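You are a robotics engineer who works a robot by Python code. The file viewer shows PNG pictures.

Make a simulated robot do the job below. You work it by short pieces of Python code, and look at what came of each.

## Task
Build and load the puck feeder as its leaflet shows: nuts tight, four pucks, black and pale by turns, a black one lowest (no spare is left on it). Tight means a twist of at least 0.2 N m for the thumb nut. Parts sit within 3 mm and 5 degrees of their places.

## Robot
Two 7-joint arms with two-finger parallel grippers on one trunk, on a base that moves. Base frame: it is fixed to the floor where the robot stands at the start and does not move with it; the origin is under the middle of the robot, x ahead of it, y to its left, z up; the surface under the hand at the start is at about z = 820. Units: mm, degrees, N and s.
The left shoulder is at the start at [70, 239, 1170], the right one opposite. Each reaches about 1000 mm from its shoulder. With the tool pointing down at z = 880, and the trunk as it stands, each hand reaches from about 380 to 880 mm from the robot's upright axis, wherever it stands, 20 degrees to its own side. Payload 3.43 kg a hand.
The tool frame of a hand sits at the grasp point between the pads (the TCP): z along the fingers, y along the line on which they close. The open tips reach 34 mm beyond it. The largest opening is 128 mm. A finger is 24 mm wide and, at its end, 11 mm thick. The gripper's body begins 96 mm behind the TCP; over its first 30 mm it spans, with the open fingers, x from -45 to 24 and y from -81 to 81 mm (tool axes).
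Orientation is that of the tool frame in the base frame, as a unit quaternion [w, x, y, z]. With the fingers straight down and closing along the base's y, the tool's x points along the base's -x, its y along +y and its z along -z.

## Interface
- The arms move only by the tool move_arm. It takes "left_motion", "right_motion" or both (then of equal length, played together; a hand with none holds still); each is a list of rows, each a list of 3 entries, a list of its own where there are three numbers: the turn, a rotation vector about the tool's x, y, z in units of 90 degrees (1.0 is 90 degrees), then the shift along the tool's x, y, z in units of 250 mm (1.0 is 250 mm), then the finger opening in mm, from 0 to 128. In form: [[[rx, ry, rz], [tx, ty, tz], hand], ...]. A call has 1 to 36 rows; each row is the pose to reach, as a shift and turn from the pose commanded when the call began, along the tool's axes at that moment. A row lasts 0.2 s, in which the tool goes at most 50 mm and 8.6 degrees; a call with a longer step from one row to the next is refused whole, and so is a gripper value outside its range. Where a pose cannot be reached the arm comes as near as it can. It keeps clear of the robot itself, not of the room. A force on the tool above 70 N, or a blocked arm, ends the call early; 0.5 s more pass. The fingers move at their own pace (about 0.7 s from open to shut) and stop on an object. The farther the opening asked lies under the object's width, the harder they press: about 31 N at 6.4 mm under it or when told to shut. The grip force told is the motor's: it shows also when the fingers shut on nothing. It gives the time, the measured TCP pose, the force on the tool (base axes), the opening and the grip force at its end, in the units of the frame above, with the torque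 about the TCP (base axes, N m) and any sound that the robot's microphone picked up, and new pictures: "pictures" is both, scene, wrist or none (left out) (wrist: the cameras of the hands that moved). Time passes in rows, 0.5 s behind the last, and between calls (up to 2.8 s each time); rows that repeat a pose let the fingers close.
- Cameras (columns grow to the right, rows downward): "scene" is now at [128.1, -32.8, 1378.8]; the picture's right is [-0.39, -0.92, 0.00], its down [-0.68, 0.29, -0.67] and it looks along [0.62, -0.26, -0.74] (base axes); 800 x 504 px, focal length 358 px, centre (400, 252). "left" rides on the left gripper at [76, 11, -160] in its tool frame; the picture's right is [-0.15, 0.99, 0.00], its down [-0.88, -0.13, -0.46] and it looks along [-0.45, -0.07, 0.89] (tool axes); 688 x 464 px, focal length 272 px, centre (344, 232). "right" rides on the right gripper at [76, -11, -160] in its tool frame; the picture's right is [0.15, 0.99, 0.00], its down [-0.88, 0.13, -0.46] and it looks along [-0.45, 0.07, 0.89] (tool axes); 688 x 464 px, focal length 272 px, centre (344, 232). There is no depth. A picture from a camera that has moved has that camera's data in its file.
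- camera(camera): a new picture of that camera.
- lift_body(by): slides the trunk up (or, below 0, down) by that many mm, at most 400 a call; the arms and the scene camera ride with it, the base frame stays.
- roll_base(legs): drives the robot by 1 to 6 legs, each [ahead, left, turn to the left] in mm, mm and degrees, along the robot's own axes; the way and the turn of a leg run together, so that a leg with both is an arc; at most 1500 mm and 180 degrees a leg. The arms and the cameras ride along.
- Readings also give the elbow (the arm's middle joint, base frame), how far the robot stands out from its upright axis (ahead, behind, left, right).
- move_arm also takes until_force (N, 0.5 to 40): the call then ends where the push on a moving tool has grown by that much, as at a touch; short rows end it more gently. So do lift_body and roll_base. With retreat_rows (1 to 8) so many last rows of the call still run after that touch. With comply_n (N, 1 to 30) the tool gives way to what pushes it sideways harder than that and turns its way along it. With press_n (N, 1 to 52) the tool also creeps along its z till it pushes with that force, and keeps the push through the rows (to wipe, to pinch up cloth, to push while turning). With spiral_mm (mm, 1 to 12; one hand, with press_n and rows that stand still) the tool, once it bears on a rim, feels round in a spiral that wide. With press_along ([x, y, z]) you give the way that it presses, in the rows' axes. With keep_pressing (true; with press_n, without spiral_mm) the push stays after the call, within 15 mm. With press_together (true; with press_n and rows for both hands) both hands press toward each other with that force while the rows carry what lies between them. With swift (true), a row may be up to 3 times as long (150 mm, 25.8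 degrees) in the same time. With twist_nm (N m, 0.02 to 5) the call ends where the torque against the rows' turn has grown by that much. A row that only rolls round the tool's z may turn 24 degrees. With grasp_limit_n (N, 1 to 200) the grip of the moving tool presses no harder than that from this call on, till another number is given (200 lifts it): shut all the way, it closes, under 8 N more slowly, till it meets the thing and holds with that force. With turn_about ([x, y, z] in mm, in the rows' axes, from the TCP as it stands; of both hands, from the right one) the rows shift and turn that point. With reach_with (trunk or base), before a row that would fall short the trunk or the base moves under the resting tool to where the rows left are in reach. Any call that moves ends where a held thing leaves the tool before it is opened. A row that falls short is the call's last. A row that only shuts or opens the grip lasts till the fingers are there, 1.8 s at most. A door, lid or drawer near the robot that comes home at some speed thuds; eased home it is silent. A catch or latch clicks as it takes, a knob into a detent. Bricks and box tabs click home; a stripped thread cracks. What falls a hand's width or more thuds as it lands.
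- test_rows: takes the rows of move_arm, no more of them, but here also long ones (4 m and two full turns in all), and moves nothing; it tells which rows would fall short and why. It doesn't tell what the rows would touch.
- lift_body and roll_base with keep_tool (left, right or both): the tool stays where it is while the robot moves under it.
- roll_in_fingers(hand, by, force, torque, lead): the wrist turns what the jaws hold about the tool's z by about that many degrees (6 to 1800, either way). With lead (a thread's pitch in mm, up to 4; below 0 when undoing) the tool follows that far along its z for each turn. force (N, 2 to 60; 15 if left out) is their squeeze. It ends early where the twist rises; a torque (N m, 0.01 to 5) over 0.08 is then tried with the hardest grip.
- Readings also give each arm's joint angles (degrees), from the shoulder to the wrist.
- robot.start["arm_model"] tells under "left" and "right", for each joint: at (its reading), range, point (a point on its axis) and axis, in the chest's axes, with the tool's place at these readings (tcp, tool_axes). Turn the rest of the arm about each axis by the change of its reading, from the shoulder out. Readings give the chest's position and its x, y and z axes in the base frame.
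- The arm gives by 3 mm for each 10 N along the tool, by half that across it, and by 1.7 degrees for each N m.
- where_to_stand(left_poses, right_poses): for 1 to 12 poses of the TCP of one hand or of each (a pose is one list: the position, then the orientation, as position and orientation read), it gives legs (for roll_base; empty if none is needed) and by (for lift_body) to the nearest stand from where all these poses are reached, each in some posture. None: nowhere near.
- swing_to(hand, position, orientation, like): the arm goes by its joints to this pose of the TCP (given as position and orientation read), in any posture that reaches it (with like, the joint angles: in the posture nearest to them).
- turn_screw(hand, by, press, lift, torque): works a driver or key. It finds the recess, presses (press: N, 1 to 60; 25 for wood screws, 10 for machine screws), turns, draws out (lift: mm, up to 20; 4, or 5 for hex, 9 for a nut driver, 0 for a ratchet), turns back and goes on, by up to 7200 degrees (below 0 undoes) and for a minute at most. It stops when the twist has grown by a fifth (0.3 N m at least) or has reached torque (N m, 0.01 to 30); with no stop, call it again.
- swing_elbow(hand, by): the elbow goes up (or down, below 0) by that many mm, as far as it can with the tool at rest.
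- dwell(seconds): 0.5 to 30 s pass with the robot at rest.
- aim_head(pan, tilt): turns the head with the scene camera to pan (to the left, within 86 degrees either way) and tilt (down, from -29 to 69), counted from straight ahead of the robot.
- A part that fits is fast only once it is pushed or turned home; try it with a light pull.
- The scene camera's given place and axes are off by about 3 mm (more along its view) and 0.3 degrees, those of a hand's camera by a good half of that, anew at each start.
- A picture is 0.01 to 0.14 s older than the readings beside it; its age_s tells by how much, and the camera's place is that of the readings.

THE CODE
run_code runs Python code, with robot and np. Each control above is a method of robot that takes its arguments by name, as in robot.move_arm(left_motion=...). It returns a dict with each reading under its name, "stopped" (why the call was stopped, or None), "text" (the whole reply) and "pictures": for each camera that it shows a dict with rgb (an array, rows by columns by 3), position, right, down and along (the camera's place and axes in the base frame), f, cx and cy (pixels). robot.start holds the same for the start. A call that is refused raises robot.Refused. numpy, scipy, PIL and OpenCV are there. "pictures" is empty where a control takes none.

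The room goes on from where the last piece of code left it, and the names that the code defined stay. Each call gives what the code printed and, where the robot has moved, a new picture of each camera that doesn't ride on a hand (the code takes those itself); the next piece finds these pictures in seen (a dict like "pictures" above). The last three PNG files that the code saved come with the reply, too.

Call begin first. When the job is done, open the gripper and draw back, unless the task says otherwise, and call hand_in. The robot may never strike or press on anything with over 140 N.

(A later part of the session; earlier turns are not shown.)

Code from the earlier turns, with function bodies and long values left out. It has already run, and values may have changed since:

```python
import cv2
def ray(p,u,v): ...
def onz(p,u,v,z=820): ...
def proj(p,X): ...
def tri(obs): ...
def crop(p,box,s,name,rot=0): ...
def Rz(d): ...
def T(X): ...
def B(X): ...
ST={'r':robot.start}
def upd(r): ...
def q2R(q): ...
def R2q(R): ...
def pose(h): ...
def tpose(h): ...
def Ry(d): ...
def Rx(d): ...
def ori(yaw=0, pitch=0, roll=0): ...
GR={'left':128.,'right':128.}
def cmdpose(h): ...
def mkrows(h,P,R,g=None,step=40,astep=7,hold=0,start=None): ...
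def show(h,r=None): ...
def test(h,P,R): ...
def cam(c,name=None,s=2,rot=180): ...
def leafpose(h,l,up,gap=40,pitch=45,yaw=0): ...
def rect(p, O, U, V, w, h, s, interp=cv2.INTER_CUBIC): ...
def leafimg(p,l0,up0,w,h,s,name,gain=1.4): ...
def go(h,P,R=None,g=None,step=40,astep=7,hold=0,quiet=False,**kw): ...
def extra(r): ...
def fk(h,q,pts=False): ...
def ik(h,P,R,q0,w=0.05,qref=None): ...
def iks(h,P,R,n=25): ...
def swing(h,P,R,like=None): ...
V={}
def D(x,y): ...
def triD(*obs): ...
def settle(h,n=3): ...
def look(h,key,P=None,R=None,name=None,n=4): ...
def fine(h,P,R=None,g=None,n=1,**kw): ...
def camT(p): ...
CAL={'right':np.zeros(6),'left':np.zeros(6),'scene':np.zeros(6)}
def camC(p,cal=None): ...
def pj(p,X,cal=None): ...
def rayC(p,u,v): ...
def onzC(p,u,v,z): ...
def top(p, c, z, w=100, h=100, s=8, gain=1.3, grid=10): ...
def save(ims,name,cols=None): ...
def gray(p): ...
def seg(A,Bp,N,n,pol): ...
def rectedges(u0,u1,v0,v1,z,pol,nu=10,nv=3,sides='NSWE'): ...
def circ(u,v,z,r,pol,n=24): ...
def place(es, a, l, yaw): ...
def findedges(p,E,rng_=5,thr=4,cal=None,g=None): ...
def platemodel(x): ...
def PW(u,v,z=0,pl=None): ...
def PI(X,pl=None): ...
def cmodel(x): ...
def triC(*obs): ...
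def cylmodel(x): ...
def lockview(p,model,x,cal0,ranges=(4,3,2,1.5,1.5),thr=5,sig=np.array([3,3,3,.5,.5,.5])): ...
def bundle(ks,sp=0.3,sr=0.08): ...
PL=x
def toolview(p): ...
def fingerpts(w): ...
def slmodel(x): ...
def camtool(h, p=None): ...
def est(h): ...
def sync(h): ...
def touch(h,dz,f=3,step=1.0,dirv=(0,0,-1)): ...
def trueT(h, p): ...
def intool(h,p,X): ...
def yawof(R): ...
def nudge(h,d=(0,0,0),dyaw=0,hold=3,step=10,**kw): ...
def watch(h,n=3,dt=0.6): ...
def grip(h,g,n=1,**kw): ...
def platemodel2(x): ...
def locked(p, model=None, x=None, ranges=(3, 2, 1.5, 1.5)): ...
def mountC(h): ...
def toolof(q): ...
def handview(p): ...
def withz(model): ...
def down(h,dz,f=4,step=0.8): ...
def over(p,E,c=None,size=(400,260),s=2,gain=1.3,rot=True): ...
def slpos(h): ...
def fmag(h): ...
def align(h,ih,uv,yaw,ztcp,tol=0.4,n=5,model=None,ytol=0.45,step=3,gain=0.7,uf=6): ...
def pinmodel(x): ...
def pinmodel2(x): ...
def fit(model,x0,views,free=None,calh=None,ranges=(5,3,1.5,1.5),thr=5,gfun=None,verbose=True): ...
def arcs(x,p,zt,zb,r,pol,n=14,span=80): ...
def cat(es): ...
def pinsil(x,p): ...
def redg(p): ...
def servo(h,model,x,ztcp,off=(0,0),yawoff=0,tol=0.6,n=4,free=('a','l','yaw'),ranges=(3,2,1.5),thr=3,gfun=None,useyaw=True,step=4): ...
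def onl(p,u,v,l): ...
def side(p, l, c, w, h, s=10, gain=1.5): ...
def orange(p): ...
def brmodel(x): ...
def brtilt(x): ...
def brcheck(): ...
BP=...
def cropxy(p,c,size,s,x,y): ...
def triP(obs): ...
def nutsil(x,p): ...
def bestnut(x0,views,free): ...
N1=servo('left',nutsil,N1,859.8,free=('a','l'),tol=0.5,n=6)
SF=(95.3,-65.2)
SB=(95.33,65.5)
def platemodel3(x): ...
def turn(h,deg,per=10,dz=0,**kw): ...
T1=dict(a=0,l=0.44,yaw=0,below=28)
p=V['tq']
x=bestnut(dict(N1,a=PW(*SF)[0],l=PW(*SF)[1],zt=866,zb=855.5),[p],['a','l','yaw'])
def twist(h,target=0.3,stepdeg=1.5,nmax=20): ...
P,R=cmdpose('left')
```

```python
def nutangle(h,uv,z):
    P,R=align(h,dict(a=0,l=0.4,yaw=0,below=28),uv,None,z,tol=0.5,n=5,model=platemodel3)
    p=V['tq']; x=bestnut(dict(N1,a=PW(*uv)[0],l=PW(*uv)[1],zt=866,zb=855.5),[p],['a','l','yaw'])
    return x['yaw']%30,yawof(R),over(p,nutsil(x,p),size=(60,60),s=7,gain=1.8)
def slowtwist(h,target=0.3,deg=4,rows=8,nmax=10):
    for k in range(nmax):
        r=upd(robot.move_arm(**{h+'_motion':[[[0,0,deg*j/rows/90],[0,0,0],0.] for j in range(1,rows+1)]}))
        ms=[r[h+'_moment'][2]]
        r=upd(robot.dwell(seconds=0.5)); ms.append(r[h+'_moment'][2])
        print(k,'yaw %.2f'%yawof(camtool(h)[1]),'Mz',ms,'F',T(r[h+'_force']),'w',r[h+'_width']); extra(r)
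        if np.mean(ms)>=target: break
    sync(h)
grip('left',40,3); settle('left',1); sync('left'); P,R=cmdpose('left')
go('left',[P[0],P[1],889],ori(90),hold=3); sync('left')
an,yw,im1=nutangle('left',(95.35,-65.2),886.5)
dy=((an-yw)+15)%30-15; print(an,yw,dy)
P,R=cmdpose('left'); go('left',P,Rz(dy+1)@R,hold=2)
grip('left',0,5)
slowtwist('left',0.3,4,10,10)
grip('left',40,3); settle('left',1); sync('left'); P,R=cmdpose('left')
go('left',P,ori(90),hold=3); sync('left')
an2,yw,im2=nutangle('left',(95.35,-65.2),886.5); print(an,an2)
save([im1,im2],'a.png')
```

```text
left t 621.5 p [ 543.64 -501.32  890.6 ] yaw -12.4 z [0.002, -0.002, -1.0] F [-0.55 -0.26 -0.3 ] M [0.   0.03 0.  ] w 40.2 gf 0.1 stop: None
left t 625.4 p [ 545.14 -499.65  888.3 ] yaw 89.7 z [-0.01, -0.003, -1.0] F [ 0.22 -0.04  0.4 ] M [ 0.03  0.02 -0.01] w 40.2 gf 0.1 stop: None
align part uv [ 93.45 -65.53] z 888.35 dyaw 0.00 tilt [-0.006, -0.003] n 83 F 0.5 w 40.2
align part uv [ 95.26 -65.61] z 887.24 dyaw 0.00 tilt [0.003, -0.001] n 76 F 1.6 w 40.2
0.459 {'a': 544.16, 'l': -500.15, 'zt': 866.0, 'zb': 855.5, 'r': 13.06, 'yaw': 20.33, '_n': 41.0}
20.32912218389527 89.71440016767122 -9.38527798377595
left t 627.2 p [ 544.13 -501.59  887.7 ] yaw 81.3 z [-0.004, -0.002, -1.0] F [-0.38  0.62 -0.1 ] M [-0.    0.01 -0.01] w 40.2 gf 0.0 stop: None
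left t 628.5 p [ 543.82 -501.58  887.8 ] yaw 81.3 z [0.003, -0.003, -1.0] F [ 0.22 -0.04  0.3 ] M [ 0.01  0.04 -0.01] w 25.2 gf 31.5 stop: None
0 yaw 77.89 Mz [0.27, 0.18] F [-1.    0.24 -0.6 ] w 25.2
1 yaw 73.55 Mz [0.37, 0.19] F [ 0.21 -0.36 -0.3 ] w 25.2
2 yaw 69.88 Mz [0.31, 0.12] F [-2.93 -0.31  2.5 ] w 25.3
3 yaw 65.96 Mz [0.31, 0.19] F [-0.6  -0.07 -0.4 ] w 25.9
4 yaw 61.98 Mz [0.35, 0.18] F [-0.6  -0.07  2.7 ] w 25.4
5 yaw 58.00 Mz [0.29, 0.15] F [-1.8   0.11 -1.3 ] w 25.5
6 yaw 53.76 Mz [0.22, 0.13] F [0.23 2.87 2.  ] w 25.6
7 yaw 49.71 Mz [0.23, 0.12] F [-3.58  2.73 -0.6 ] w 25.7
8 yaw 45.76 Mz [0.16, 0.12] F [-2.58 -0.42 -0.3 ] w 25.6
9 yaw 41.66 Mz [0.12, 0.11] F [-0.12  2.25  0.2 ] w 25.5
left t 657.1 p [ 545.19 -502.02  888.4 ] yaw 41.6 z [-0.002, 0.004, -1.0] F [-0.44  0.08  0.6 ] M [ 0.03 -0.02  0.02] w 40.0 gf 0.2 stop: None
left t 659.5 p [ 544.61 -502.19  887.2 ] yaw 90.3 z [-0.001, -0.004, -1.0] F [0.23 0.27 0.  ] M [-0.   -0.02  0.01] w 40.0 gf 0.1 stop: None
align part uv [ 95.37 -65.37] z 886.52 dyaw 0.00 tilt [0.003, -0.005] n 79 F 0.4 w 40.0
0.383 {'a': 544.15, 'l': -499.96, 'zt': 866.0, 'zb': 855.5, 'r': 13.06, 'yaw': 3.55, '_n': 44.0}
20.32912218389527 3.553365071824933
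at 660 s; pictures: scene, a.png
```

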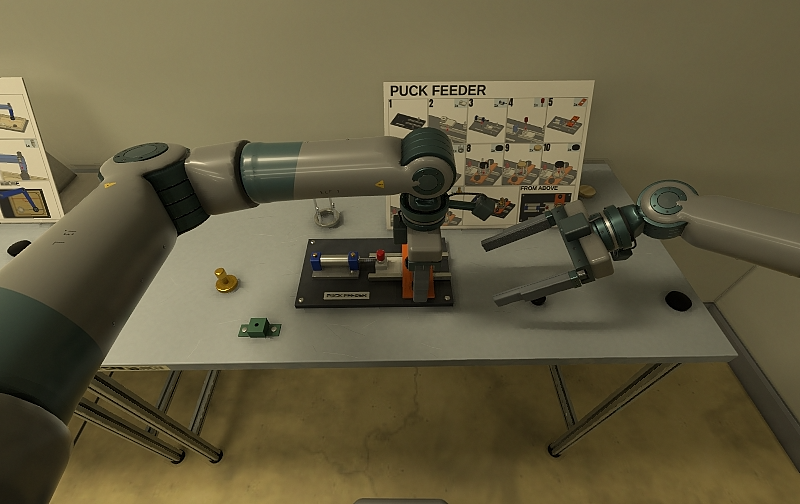

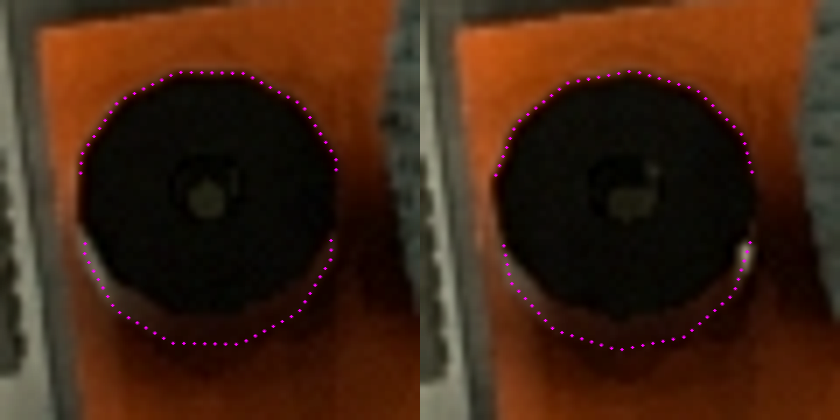

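```python
nudge('left',[0,0,30],step=8,hold=0,quiet=True); nudge('left',[0,0,60],step=25,hold=0,quiet=True)
go('left',[560,-200,1000],ori(0),g=100,quiet=True)
sync('right')
go('right',[545,-700,960],ori(90,20),quiet=True)
look('right','w0',[540,-720,925],ori(90))
look('right','w1',[545,-724,925],ori(0))
N2=bestnut(dict(N1,a=537,l=-724),[V['w1']],['a','l','yaw'])
N2b=bestnut(dict(N2),[V['w0']],['a','l','yaw'])
save([over(V['w1'],nutsil(N2,V['w1']),size=(60,60),s=8,gain=1.8),over(V['w0'],nutsil(N2b,V['w0']),size=(60,60),s=8,gain=1.8)],'a.png')
```

```text
right t 669.2 p [ 539.36 -721.61  923.4 ] yaw 89.9 z [0.004, 0.002, -1.0] F [-0.92 -0.78  0.4 ] M [ 0.04 -0.04 -0.03] w 109.5 gf 0.0 stop: None
right t 672.7 p [ 544.06 -724.64  925.  ] yaw 0.1 z [-0.002, -0.0, -1.0] F [-0.08 -0.44 -0.3 ] M [ 0.    0.   -0.02] w 109.5 gf 0.1 stop: None
0.395 {'a': 535.37, 'l': -723.93, 'zt': 836.22, 'zb': 825.72, 'r': 13.06, 'yaw': 26.52, '_n': 67.0}
0.37 {'a': 535.42, 'l': -724.94, 'zt': 836.22, 'zb': 825.72, 'r': 13.06, 'yaw': -3.53, '_n': 55.0}
at 673 s; pictures: scene, a.png
```

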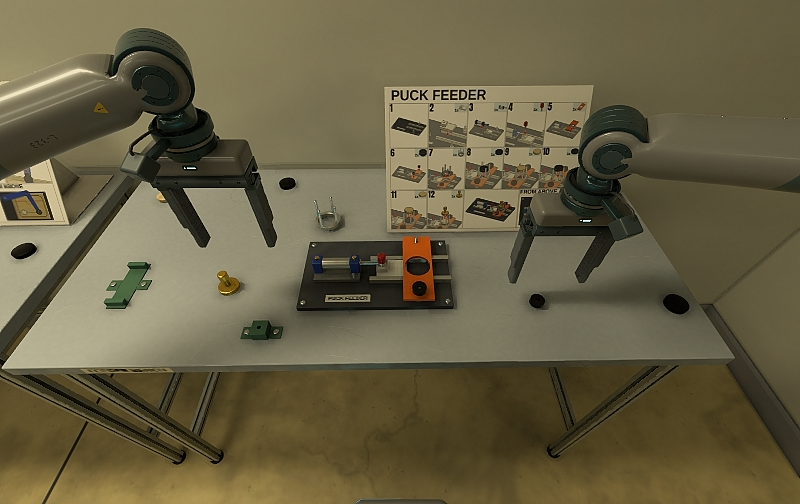

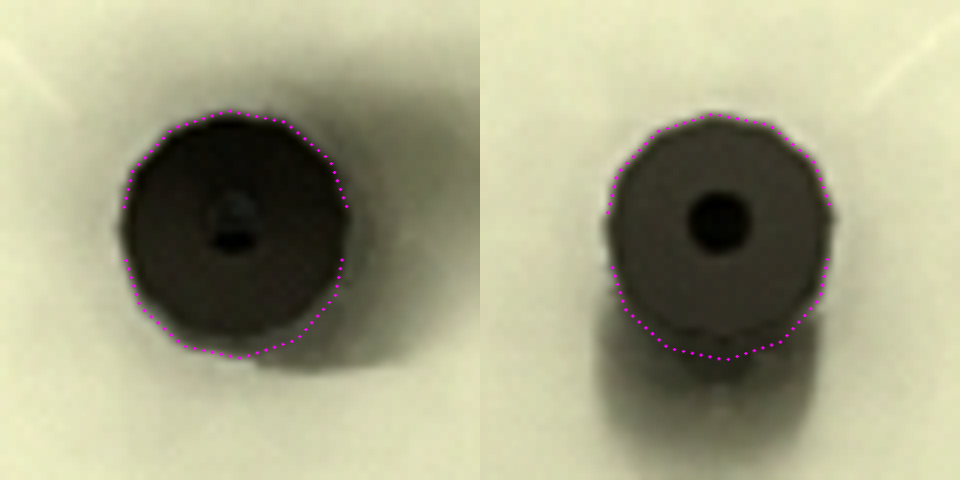

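```python
N2['yaw']=-3.5
sync('right')
go('right',[535.4,-724.4,892],ori(-3.5),g=42,hold=3,step=12)
N2=servo('right',nutsil,N2,876,free=('a','l'),tol=1.2,n=2,ranges=(3,2,1.5))
N2=servo('right',nutsil,N2,859.5,free=('a','l'),tol=0.5,n=6)
pa=V['t']
grip('right',0,6,grasp_limit_n=25)
Pg,Rg=est('right'); print(Pg)
nudge('right',[0,0,15],step=4,hold=0,quiet=True); nudge('right',[0,0,75],step=25,hold=2)
p=look('right','t')
IH=fit(nutsil,dict(N2,a=0,l=0.4,yaw=0,dz=-Pg[2]),[handview(p)],free=['a','l'],ranges=(3,2,1.5)); IH['below']=39
save([over(pa,nutsil(N2,pa),size=(80,80),s=7,gain=2.),over(handview(p),nutsil(IH,handview(p)),size=(80,80),s=7,gain=2.)],'a.png')
```

```text
right t 674.0 p [ 535.34 -724.3   893.2 ] yaw -3.8 z [0.004, -0.002, -1.0] F [ 0.15  0.56 -0.4 ] M [ 0.03 -0.01 -0.02] w 41.5 gf 0.0 stop: None
servo [ 534.97 -723.67   -3.5 ] d [ -0.38  -0.   -16.24] dyaw 0.21 tilt [0.003, -0.004] n 65 w 41.5
servo [ 535.03 -724.48   -3.5 ] d [ 0.1   0.28 -0.01] dyaw 0.20 tilt [0.002, -0.005] n 63 w 41.5
servo [ 535.03 -724.49   -3.5 ] d [  0.1    0.27 -16.51] dyaw 0.20 tilt [0.002, -0.005] n 62 w 41.5
servo [ 535.85 -724.82   -3.5 ] d [-0.53 -0.22  0.89] dyaw 0.21 tilt [0.0, -0.004] n 62 w 41.5
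servo [ 534.4  -724.42   -3.5 ] d [-0.9  -0.37  1.2 ] dyaw 0.21 tilt [0.0, -0.003] n 59 w 41.5
servo [ 535.87 -722.39   -3.5 ] d [ 0.32 -0.36  0.77] dyaw 0.09 tilt [0.002, -0.003] n 56 w 41.5
right t 680.8 p [ 534.71 -723.55  858.5 ] yaw -3.5 z [0.0, -0.004, -1.0] F [-0.01  0.41  0.4 ] M [-0.01  0.01 -0.02] w 25.2 gf 24.4 stop: None
[ 534.71 -723.94  859.83]
right t 683.2 p [ 535.07 -725.94  948.8 ] yaw -3.5 z [-0.001, -0.006, -1.0] F [ 0.59 -0.25 -0.1 ] M [-0.01 -0.01  0.  ] w 25.2 gf 24.3 stop: None
right t 683.2 p [ 535.07 -725.94  948.8 ] yaw -3.5 z [-0.001, -0.006, -1.0] F [ 0.59 -0.25 -0.1 ] M [-0.01 -0.01  0.  ] w 25.2 gf 24.3 stop: None
{'a': 0.82, 'l': 0.58} n 72 med 0.058
at 683 s; pictures: scene, a.png
```

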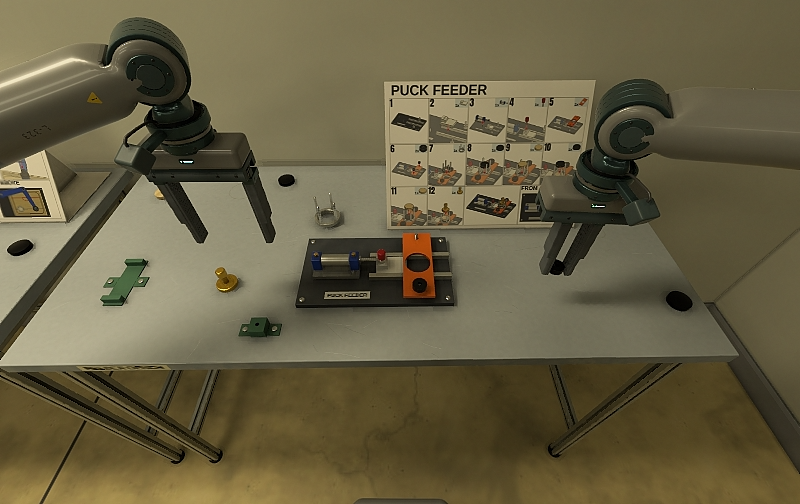

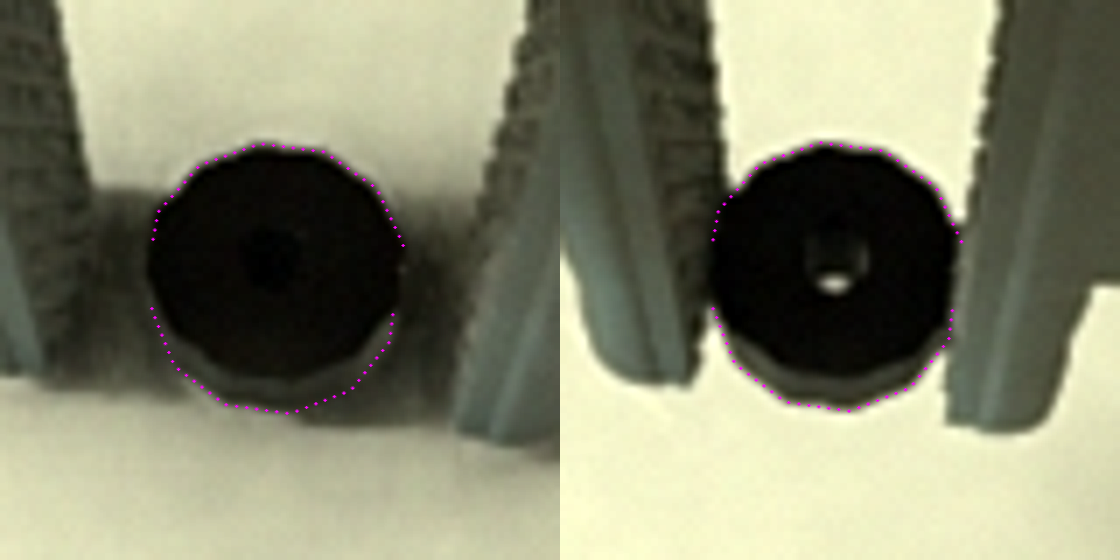

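```python
go('right',[620,-560,955],ori(100),quiet=True)
go('right',PW(*SB,950),ori(190),hold=2); sync('right')
print(ST['r']['right_joint angles'],T(ST['r']['right_elbow'])); print([l for l in ST['r']['text'].split('\n') if 'allow' in l])
go('right',PW(*SB,920),ori(190),step=10,hold=2,quiet=True)
q=locked(look('right','t'),platemodel2)
BP=fit(brmodel,BP,[q],free=['a','l','yaw'],ranges=(2,1.5),gfun=orange); print(PI([BP['a'],BP['l'],0]))
IH.update(a=0.7,l=0.55)
P,R=align('right',IH,SB,None,904.5,tol=0.4,n=7,model=platemodel3)
save([over(V['tq'],platemodel3(PL),c=PW(60,0,850),size=(300,280),s=2),over(V['tq'],np.array([PW(*SB,z) for z in (849,861)]),size=(80,80),s=7,gain=1.6)],'a.png')
```

```text
right t 690.8 p [ 677.01 -499.23  949.2 ] yaw -169.9 z [0.004, 0.001, -1.0] F [ 0.08  0.44 -0.8 ] M [ 0.03 -0.03  0.02] w 25.2 gf 24.9 stop: None
[92.5, 16.3, -93.7, 84.4, 92.2, -87.0, -122.8] [ 507.91 -795.57 1204.4 ]
["right joints allow a turn about the tool's z of: [300.0, -40.0]"]
right t 691.8 p [ 671.45 -500.9   920.8 ] yaw -169.8 z [-0.004, 0.001, -1.0] F [-0.3   0.33 -0.2 ] M [-0.02  0.02  0.  ] w 25.2 gf 24.9 stop: None
{'a': 607.5, 'l': -498.43, 'yaw': -0.36} n 38 med 0.187
[93.81 -1.98  0.  ]
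align part uv [96.64 58.27] z 917.13 dyaw 0.00 tilt [0.002, 0.009] n 105 F 0.5 w 25.2
align part uv [95.03 64.99] z 903.62 dyaw 0.00 tilt [0.0, 0.003] n 76 F 0.7 w 25.2
align part uv [95.01 64.93] z 903.45 dyaw 0.00 tilt [-0.001, 0.004] n 77 F 0.8 w 25.2
align part uv [95.94 69.24] z 907.47 dyaw 0.00 tilt [-0.008, -0.009] n 74 F 1.5 w 25.2
align part uv [95.73 61.73] z 902.27 dyaw 0.00 tilt [0.009, 0.01] n 83 F 0.8 w 25.2
align part uv [95.19 68.32] z 905.47 dyaw 0.00 tilt [-0.01, -0.008] n 75 F 1.0 w 25.2
align part uv [95.49 63.36] z 903.38 dyaw 0.00 tilt [0.005, 0.007] n 80 F 0.2 w 25.2
at 698 s; pictures: scene, a.png
```

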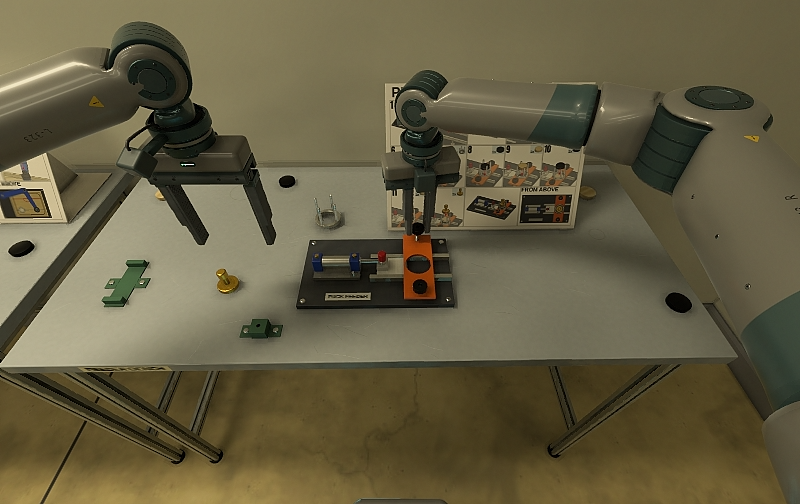

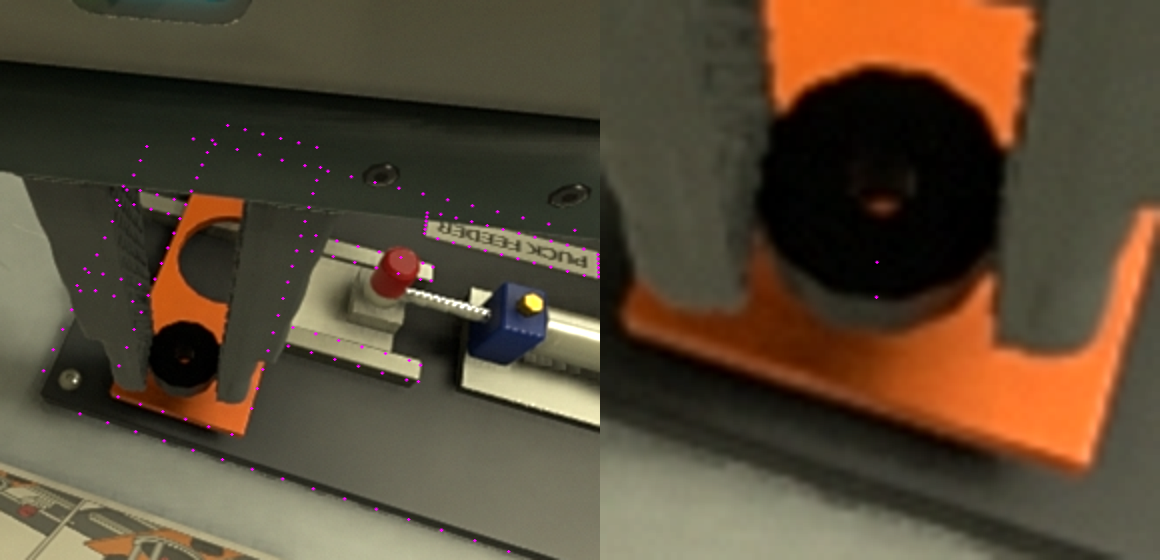

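```python
sync('right'); nudge('right',[0,0,20],step=6,hold=0,quiet=True)
def gripmask(h,w,heldr=0):
    om,Mm=mountC(h); q=dict(_c=(om,Mm),hand='none',cx=344.,cy=232.,f=272.1)
    m=np.zeros((464,688),'u1')
    def box(xs,ys,zs):
        pts=pj(q,np.array([[x,y,z] for x in xs for y in ys for z in zs],float))
        cv2.fillConvexPoly(m,cv2.convexHull(pts.astype('i4')),1)
    for s in (-1,1):
        box((-13,13),(s*w/2,s*(w/2+13)),(0,35)); box((-13,13),(s*w/2,s*(w/2+21)),(-96,12))
    box((-45,24),(-90,90),(-135,-94))
    m[330:]=1
    if heldr: box((-heldr,heldr),(-heldr,heldr),(15,42))
    return cv2.dilate(m,np.ones((7,7),'u1'))
def platemodel4(x,p):
    o=PI(camC(p)[0],x)
    es=rectedges(0,62,x['g'],x['g']+x['w'],x['zr'],1,6,2,'NSW')+rectedges(0,62,-x['g']-x['w'],-x['g'],x['zr'],1,6,2,'NSW')
    es+=rectedges(128,x['L'],x['g'],x['g']+x['w'],x['zr'],1,4,2,'NS')+rectedges(128,x['L'],-x['g']-x['w'],-x['g'],x['zr'],1,4,2,'NS')
    es+=rectedges(x['lu0'],x['lu1'],x['lv0'],x['lv1'],x['zl'],1,10,6)
    for sd,out in (('N',o[1]>x['pv']),('S',o[1]<-x['pv']),('W',o[0]<x['pu0']),('E',o[0]>x['pu1'])):
        es+=rectedges(x['pu0'],x['pu1'],-x['pv'],x['pv'],820.5 if out else x['zp'],-1,20,14,sd)
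    A=place(es,x['a'],x['l'],x['yaw'])
    ob=PI(camC(p)[0],dict(x,a=BP['a'],l=BP['l']))
    sds=''.join(sd for sd,out in (('N',ob[1]>BP['L']),('S',ob[1]<-BP['L']),('W',ob[0]<-BP['w']),('E',ob[0]>BP['w'])) if not out)
    eb=rectedges(-BP['w'],BP['w'],-BP['L'],BP['L'],BP['zt'],1,6,16,sds)
    return cat([A,place(eb,BP['a'],BP['l'],BP['yaw'])])
HELD={'left':0,'right':16}
def locked(p,model=None,x=None,ranges=(3,2,1.5,1.5)):
    h=p['hand']; x=x or PL; E=platemodel4(x,p)
    m=gripmask(h,p.get('w',ST['r'][h+'_width']),HELD[h]); uv=pj(p,E[0]); i=np.round(uv).astype(int)
    keep=(i[:,0]>=0)&(i[:,0]<688)&(i[:,1]>=0)&(i[:,1]<464); keep[keep]=m[i[keep,1],i[keep,0]]==0
    E=tuple(e[keep] for e in E)
    o,d,md=lockview(p,lambda xx:E,x,CAL[h],ranges=ranges,sig=np.array([.5,.5,.5,.07,.07,.07]))
    q=dict(p); q['_c']=camC(p,CAL[h]+d); q['hand']='none'; q['src']=h; q['nin']='%d/%d'%(o[2].sum(),keep.sum()); q['dd']=d; q['E']=E
    sh=np.linalg.norm(toolof(q)[0]-camtool(h,p)[0]); q['nin']+=' shift %.1f'%sh
    if sh>3.0:
        q['_c']=camC(p); q['nin']+=' REJECTED'
    return q
BP.update(a=608.49,l=-499.49,yaw=0.56)
go('right',PW(95,20,935),ori(120),hold=3,quiet=True)
go('right',PW(95,60,935),ori(20),hold=3,quiet=True)
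q=locked(look('right','t')); print(q['nin'])
BP=fit(brmodel,BP,[q],free=['a','l','yaw'],ranges=(2,1.5),gfun=orange); print(PI([BP['a'],BP['l'],0]))
a=over(q,q['E'],c=PW(60,0,850),size=(340,280),s=2)
go('right',PW(*SB,925),ori(110),hold=3,quiet=True); sync('right')
P,R=align('right',IH,SB,None,915,tol=0.6,n=3)
save([a,over(V['tq'],V['tq']['E'],c=PW(60,0,850),size=(340,280),s=2)],'a.png')
```

```text
right t 705.7 p [ 667.79 -500.8   936.1 ] yaw 20.0 z [0.003, -0.001, -1.0] F [-0.45 -0.23  0.8 ] M [-0.01 -0.04  0.03] w 25.2 gf 24.5 stop: None
113/151 shift 0.8
{'a': 608.74, 'l': -500.2, 'yaw': -0.1} n 67 med 0.226
[95.59 -0.75  0.  ]
align part uv [95.2  65.81] z 926.45 dyaw 0.00 tilt [0.001, -0.005] n 37/63 shift 1.6 F 0.3 w 25.2
align part uv [94.57 65.32] z 915.65 dyaw 0.00 tilt [0.002, -0.005] n 34/59 shift 1.9 F 0.2 w 25.2
align part uv [94.55 65.29] z 915.88 dyaw 0.00 tilt [0.002, -0.005] n 34/59 shift 1.9 F 0.5 w 25.2
at 711 s; pictures: scene, a.png
```

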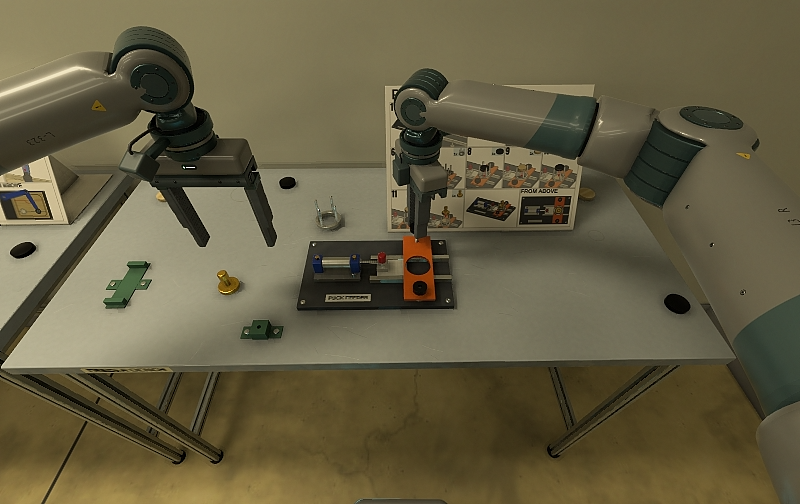

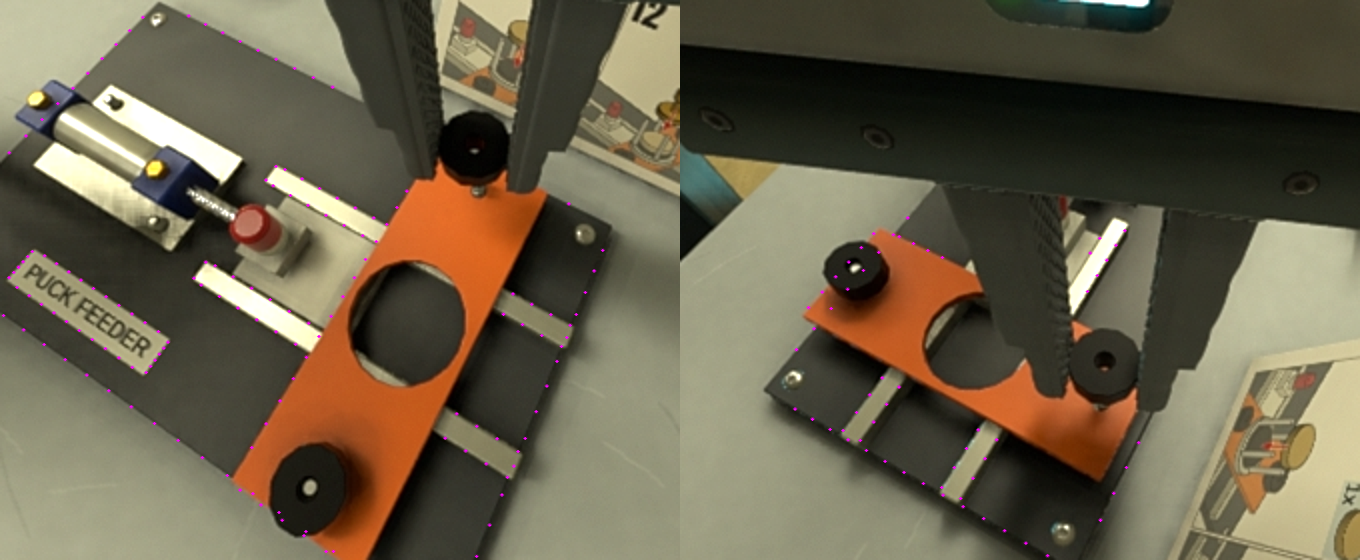

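```python
go('right',PW(*SB,918),ori(10),hold=3,quiet=True); sync('right')
P,R=align('right',IH,SB,None,904.5,tol=0.4,n=7)
a=over(V['tq'],V['tq']['E'],c=PW(60,0,850),size=(340,280),s=2)
r=down('right',14,3,0.5)
P,R=align('right',IH,SB,None,None,n=1)
save([a],'a.png')
```

```text
align part uv [96.18 66.72] z 918.42 dyaw 0.00 tilt [-0.0, -0.0] n 129/157 shift 2.1 F 0.4 w 25.2
align part uv [94.9  66.06] z 904.54 dyaw 0.00 tilt [-0.001, -0.0] n 127/154 shift 1.2 F 0.8 w 25.2
align part uv [94.4  65.22] z 904.50 dyaw 0.00 tilt [-0.0, -0.0] n 131/155 shift 0.4 F 0.8 w 25.2
align part uv [95.34 65.28] z 904.61 dyaw 0.00 tilt [0.001, -0.001] n 130/155 shift 0.5 F 0.5 w 25.2
right t 721.4 p [ 674.37 -499.45  899.3 ] yaw 10.1 z [0.002, 0.002, -1.0] F [-0.64  1.17 -0.6 ] M [ 0.05  0.02 -0.01] w 25.2 gf 24.7 stop: stopped in row 13 (right hand): the force on the tool changed by as much as was asked; the commanded pose now lies on the row's line, as far along as the tool got
align part uv [96.01 65.47] z 899.91 dyaw 0.00 tilt [-0.001, 0.001] n 125/155 shift 0.9 F 1.5 w 25.2
at 721 s; pictures: scene, a.png
```

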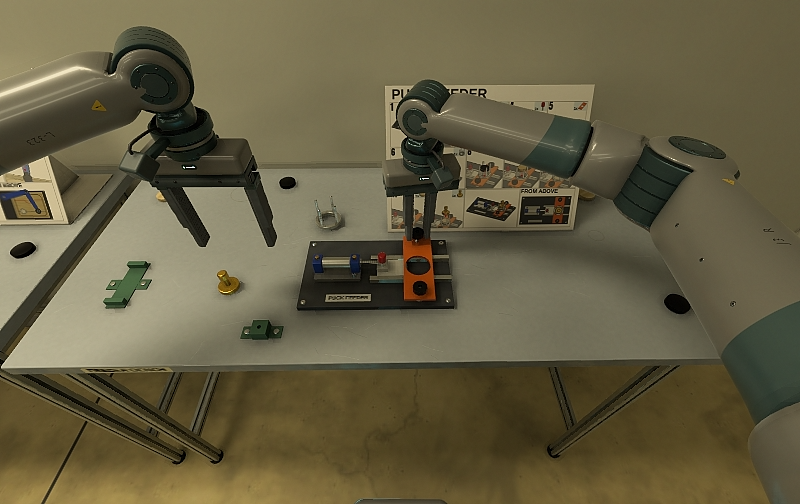

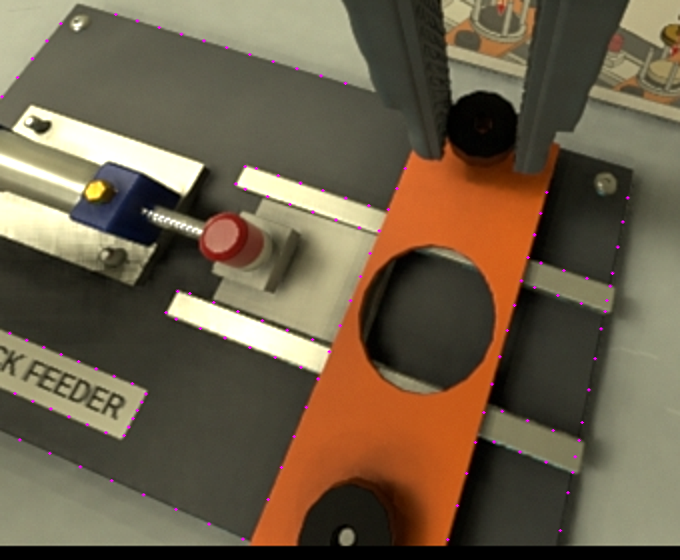

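```python
nudge('right',[0,0.7,0],hold=1,quiet=True)
r=turn('right',-60,per=8,press_n=4,twist_nm=0.2)
P,R=align('right',IH,SB,None,None,n=1)
```

```text
right t 723.8 p [ 673.68 -499.96  892.6 ] yaw 46.7 z [0.001, 0.003, -1.0] F [ 0.96  0.27 -1.7 ] M [-0.   -0.06  0.01] w 25.7 gf 25.8 stop: stopped in row 7 (right hand): the torque grew by the amount asked; the commanded pose is now the measured one
   >> stopped in row 7 (right hand): the torque grew by the amount asked; the commanded pose is now the measured one
align part uv [94.85 65.85] z 893.08 dyaw 0.00 tilt [0.002, -0.0] n 94/132 shift 0.2 F 2.0 w 25.7
at 724 s; pictures: scene
```

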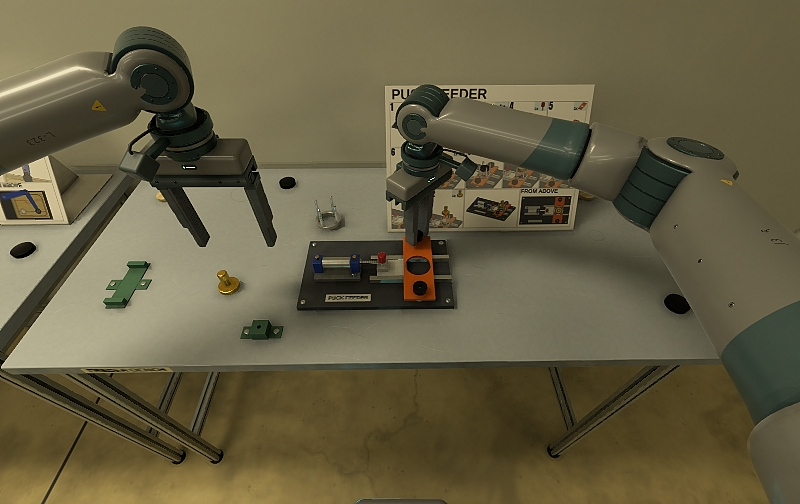

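```python
p=V['t']; a=over(handview(p),nutsil(IH,handview(p)),size=(80,80),s=6,gain=2.)
r=turn('right',130,per=8,press_n=4,twist_nm=0.15)
P,R=align('right',IH,SB,None,None,n=1)
p=V['t']; b=over(handview(p),nutsil(IH,handview(p)),size=(80,80),s=6,gain=2.)
save([a,b],'a.png')
```

```text
right t 727.7 p [ 674.32 -499.26  892.2 ] yaw -83.0 z [0.006, 0.001, -1.0] F [-1.44  2.5   3.  ] M [0.03 0.02 0.02] w 25.7 gf 25.4 stop: None
align part uv [95.94 65.55] z 892.48 dyaw 0.00 tilt [0.005, 0.001] n 66/89 shift 1.7 F 4.2 w 25.7
at 728 s; pictures: scene, a.png
```

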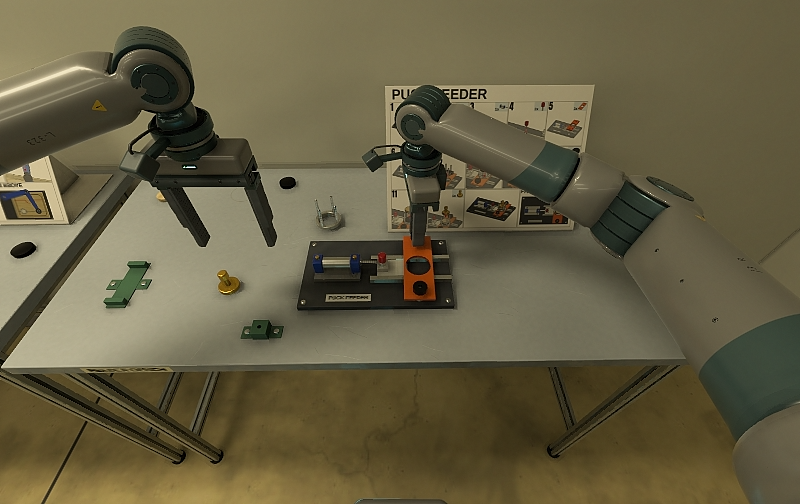

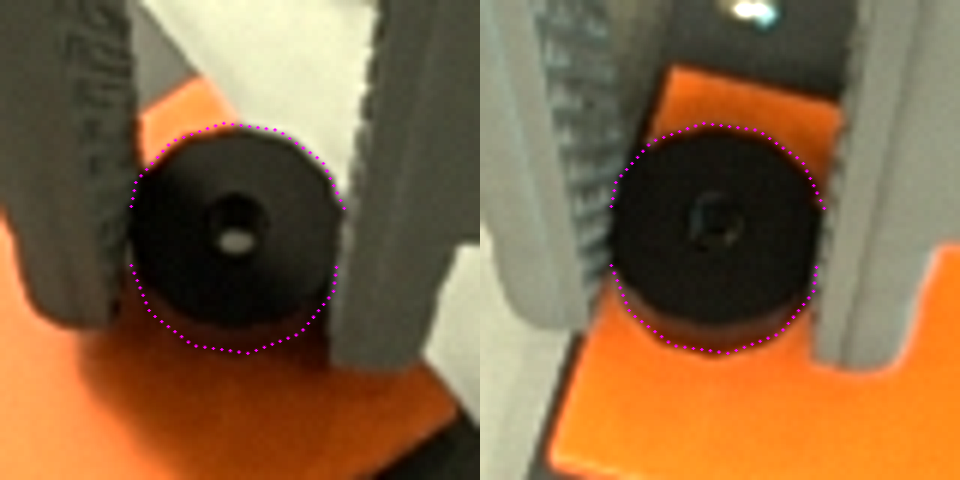

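```python
print(ST['r']['right_joint angles'],T(ST['r']['right_elbow']))
P,R=cmdpose('right')
r=go('right',P+[0,0,5],R,step=0.4,until_force=7)
P,R=align('right',IH,SB,None,None,n=1)
if r['stopped']:
    grip('right',39,3,grasp_limit_n=200); HELD['right']=0
    settle('right',1); sync('right')
    P,R=cmdpose('right'); go('right',[P[0],P[1],892],ori(10),hold=2); sync('right')
    T2=dict(a=0,l=0.55,yaw=0,below=28)
    P,R=align('right',T2,SB,None,891.5,tol=0.4,n=6)
    print(ST['r']['right_joint angles'],T(ST['r']['right_elbow']))
    p=V['tq']; x=bestnut(dict(N1,a=PW(*SB)[0],l=PW(*SB)[1],zt=869.8,zb=859.3),[p],['a','l','yaw'])
    save(over(p,nutsil(x,p),size=(80,80),s=7,gain=1.6),'a.png')
```

```text
[72.3, 14.5, -71.2, 84.0, 70.6, -101.4, 147.1] [ 495.43 -784.54 1072.9 ]
right t 731.1 p [ 674.29 -499.16  892.3 ] yaw -83.1 z [0.006, 0.001, -1.0] F [-0.25  0.87 -0.3 ] M [ 0.   -0.01 -0.02] w 25.7 gf 26.2 stop: stopped in row 13 (right hand): the force on the tool changed by as much as was asked; the commanded pose now lies on the row's line, as far along as the tool got
   >> stopped in row 13 (right hand): the force on the tool changed by as much as was asked; the commanded pose now lies on the row's line, as far along as the tool got
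align part uv [95.95 65.5 ] z 892.62 dyaw 0.00 tilt [0.005, 0.001] n 63/89 shift 1.6 F 0.9 w 25.7
right t 732.0 p [ 673.48 -499.6   892.9 ] yaw -83.1 z [0.004, -0.001, -1.0] F [1.11 0.11 0.4 ] M [ 0.04  0.   -0.01] w 38.7 gf 0.1 stop: None
right t 735.6 p [ 674.26 -500.52  893.4 ] yaw 9.7 z [-0.002, -0.0, -1.0] F [0.36 0.93 0.2 ] M [-0.03 -0.02 -0.02] w 38.7 gf 0.1 stop: None
align part uv [96.28 65.08] z 892.62 dyaw 0.00 tilt [-0.004, -0.0] n 119/157 shift 0.5 F 1.0 w 38.7
align part uv [95.16 65.87] z 892.35 dyaw 0.00 tilt [-0.003, -0.0] n 120/156 shift 0.2 F 0.8 w 38.7
[77.0, 15.6, -78.6, 83.6, 76.6, -96.1, 55.8] [ 503.32 -793.33 1103.1 ]
0.395 {'a': 674.55, 'l': -499.47, 'zt': 869.8, 'zb': 859.3, 'r': 13.06, 'yaw': 0.04, '_n': 58.0}
at 736 s; pictures: scene, a.png
```

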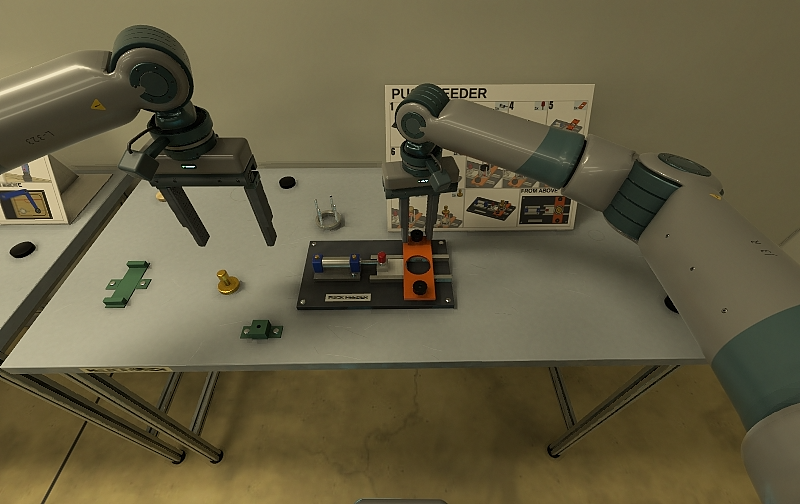

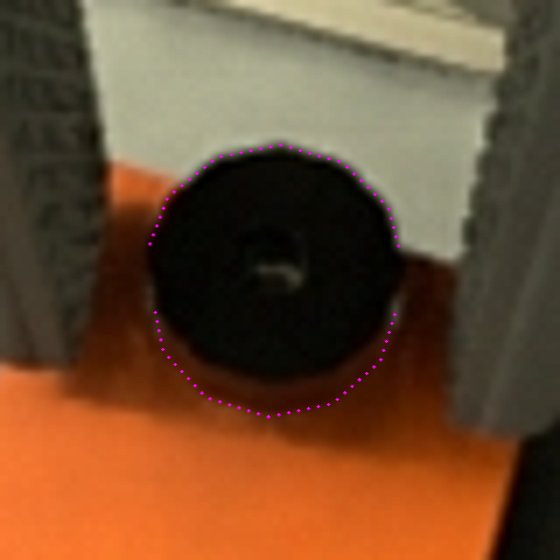

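```python
P,R=cmdpose('right'); go('right',P,Rz(20.3)@R,hold=2,quiet=True); 
P,R=align('right',T2,SB,None,891.5,tol=0.45,n=4)
r=upd(robot.roll_in_fingers(hand='right',by=1700,force=15,torque=0.3,lead=1.0)); extra(r); sync('right'); show('right'); GR['right']=40
print(ST['r']['right_joint angles'],T(ST['r']['right_elbow']))
settle('right',2); sync('right'); P,R=cmdpose('right')
go('right',[P[0],P[1],max(P[2],887.5)],ori(15),hold=3); sync('right')
an,yw,im1=nutangle('right',SB,887); print(an,yw)
save(im1,'a.png')
```

```text
align part uv [94.72 66.44] z 892.86 dyaw 0.00 tilt [0.002, 0.002] n 94/139 shift 1.3 F 0.3 w 38.7
align part uv [96.04 66.29] z 892.11 dyaw 0.00 tilt [0.004, 0.001] n 94/141 shift 1.0 F 0.1 w 38.7
align part uv [96.03 65.52] z 890.47 dyaw 0.00 tilt [-0.0, 0.002] n 92/140 shift 2.3 F 0.8 w 38.7
align part uv [95.14 65.42] z 891.45 dyaw 0.00 tilt [0.002, 0.002] n 97/140 shift 1.1 F 0.6 w 38.7
   >> fingers rolled: 1200.0 | strokes: 8
right t 806.4 p [ 674.73 -499.25  888.1 ] yaw -90.0 z [0.007, -0.01, -1.0] F [ 0.6  -0.66 -0.5 ] M [ 0.01  0.   -0.01] w 40.1 gf 0.1 stop: None
[61.0, 8.3, -52.0, 83.7, 53.3, -115.6, 146.2] [ 473.52 -744.19  999.6 ]
right t 810.8 p [ 673.34 -499.85  888.3 ] yaw 14.9 z [0.004, 0.001, -1.0] F [-0.08 -0.44  0.2 ] M [ 0.01 -0.01  0.01] w 40.1 gf 0.1 stop: None
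align part uv [95.42 65.03] z 888.30 dyaw 0.00 tilt [0.002, -0.001] n 118/157 shift 0.9 F 0.5 w 40.1
align part uv [95.38 65.13] z 887.57 dyaw 0.00 tilt [0.001, -0.001] n 123/156 shift 0.8 F 0.8 w 40.1
0.396 {'a': 674.96, 'l': -499.31, 'zt': 866.0, 'zb': 855.5, 'r': 13.06, 'yaw': -0.58, '_n': 57.0}
29.419084427828974 14.912857734151405
at 812 s; pictures: scene, a.png
```

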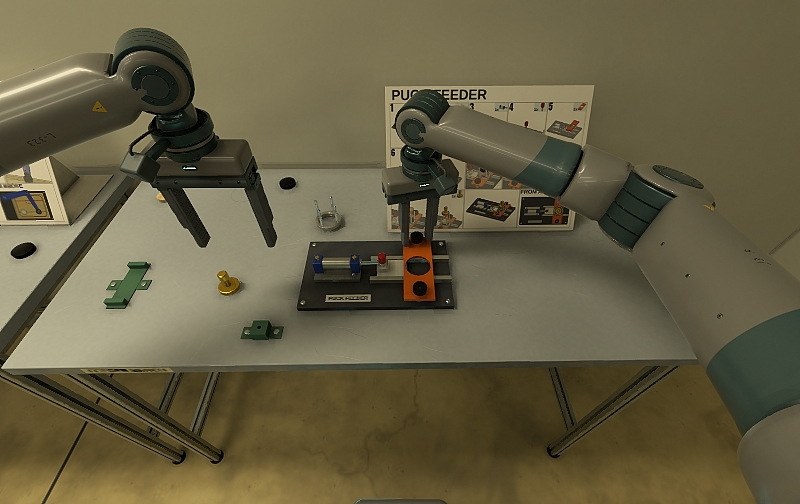

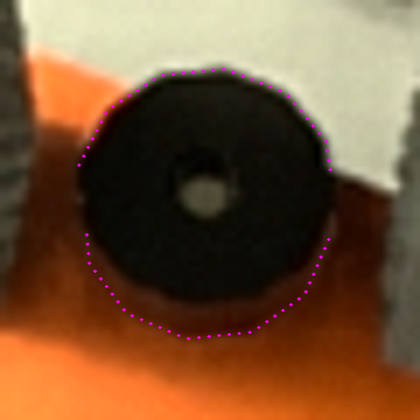

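```python
P,R=cmdpose('right'); go('right',P,Rz(134.6)@R,hold=2); 
grip('right',0,5)
r=turn('right',150,per=6,dz=0.4,twist_nm=0.15)
print(ST['r']['right_joint angles'],T(ST['r']['right_elbow']))
```

```text
right t 816.1 p [ 673.6 -500.4  885.8] yaw 149.4 z [-0.006, 0.003, -1.0] F [0.21 0.37 0.4 ] M [-0.02  0.02  0.01] w 40.1 gf 0.1 stop: None
right t 817.5 p [ 673.79 -500.34  886.  ] yaw 149.5 z [-0.001, 0.004, -1.0] F [-0.59  0.25  0.3 ] M [ 0.01 -0.02 -0.01] w 25.0 gf 30.4 stop: None
right t 825.0 p [ 675.64 -498.78  887.2 ] yaw 42.9 z [-0.003, 0.005, -1.0] F [-1.37 -0.28  1.  ] M [ 0.01  0.01 -0.11] w 25.0 gf 30.9 stop: stopped in row 19 (right hand): the torque grew by the amount asked; the commanded pose is now the measured one
   >> stopped in row 19 (right hand): the torque grew by the amount asked; the commanded pose is now the measured one
[75.6, 15.4, -77.4, 83.3, 75.1, -96.4, 22.1] [ 498.75 -792.23 1097.9 ]
at 825 s; pictures: scene
```

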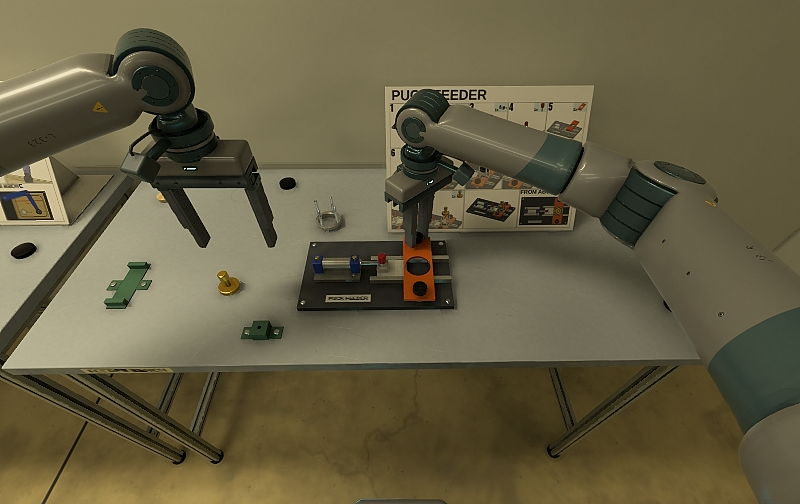

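```python
def slowtwist(h,target=0.33,deg=5,rows=10,nmax=10):
    w0=ST['r'][h+'_width']; hist=[]
    for k in range(nmax):
        r=upd(robot.move_arm(**{h+'_motion':[[[0,0,deg*j/rows/90],[0,0,0],0.] for j in range(1,rows+1)]}))
        hist.append(r[h+'_moment'][2])
        print(k,'yaw %.1f'%yawof(tpose(h)[1]),'Mz',hist[-1],'F',T(r[h+'_force']),'w',r[h+'_width']); extra(r)
        if len(hist)>1 and np.mean(hist[-2:])>=target: break
        if r[h+'_width']>w0+0.45: print('slipping'); break
    sync(h)
slowtwist('right',0.32,5,10,18)
```

```text
0 yaw 38.8 Mz 0.17 F [ 0.32 -0.01  1.  ] w 25.0
1 yaw 33.7 Mz 0.14 F [-0.55 -0.26  0.8 ] w 25.1
2 yaw 28.7 Mz 0.18 F [ 0.85 -0.8  -0.3 ] w 25.1
3 yaw 23.7 Mz 0.18 F [ 2.27 -0.29 -0.1 ] w 25.1
4 yaw 18.9 Mz 0.14 F [ 0.52 -2.56 -0.3 ] w 25.1
5 yaw 13.9 Mz 0.22 F [-1.53 -0.85  0.5 ] w 25.1
6 yaw 8.8 Mz 0.19 F [0.41 0.01 2.7 ] w 25.1
7 yaw 4.0 Mz 0.25 F [-0.52 -1.08  2.1 ] w 25.1
8 yaw -1.3 Mz 0.25 F [ 0.34 -0.84  1.2 ] w 25.1
9 yaw -6.2 Mz 0.29 F [-1.62 -3.47 -0.4 ] w 25.2
10 yaw -11.1 Mz 0.28 F [-1.23 -2.63  0.1 ] w 25.2
11 yaw -16.4 Mz 0.21 F [-1.86 -3.33  2.1 ] w 25.2
12 yaw -21.5 Mz 0.25 F [ 3.15 -2.33  0.6 ] w 25.2
13 yaw -25.9 Mz 0.32 F [-0.69  0.22 -0.2 ] w 25.2
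14 yaw -31.1 Mz 0.25 F [-0.71 -3.01  0.6 ] w 25.2
15 yaw -36.2 Mz 0.36 F [-0.56 -2.44  0.8 ] w 25.2
16 yaw -41.4 Mz 0.14 F [-0.33 -0.3  -0.8 ] w 25.6
slipping
at 864 s; pictures: scene
```

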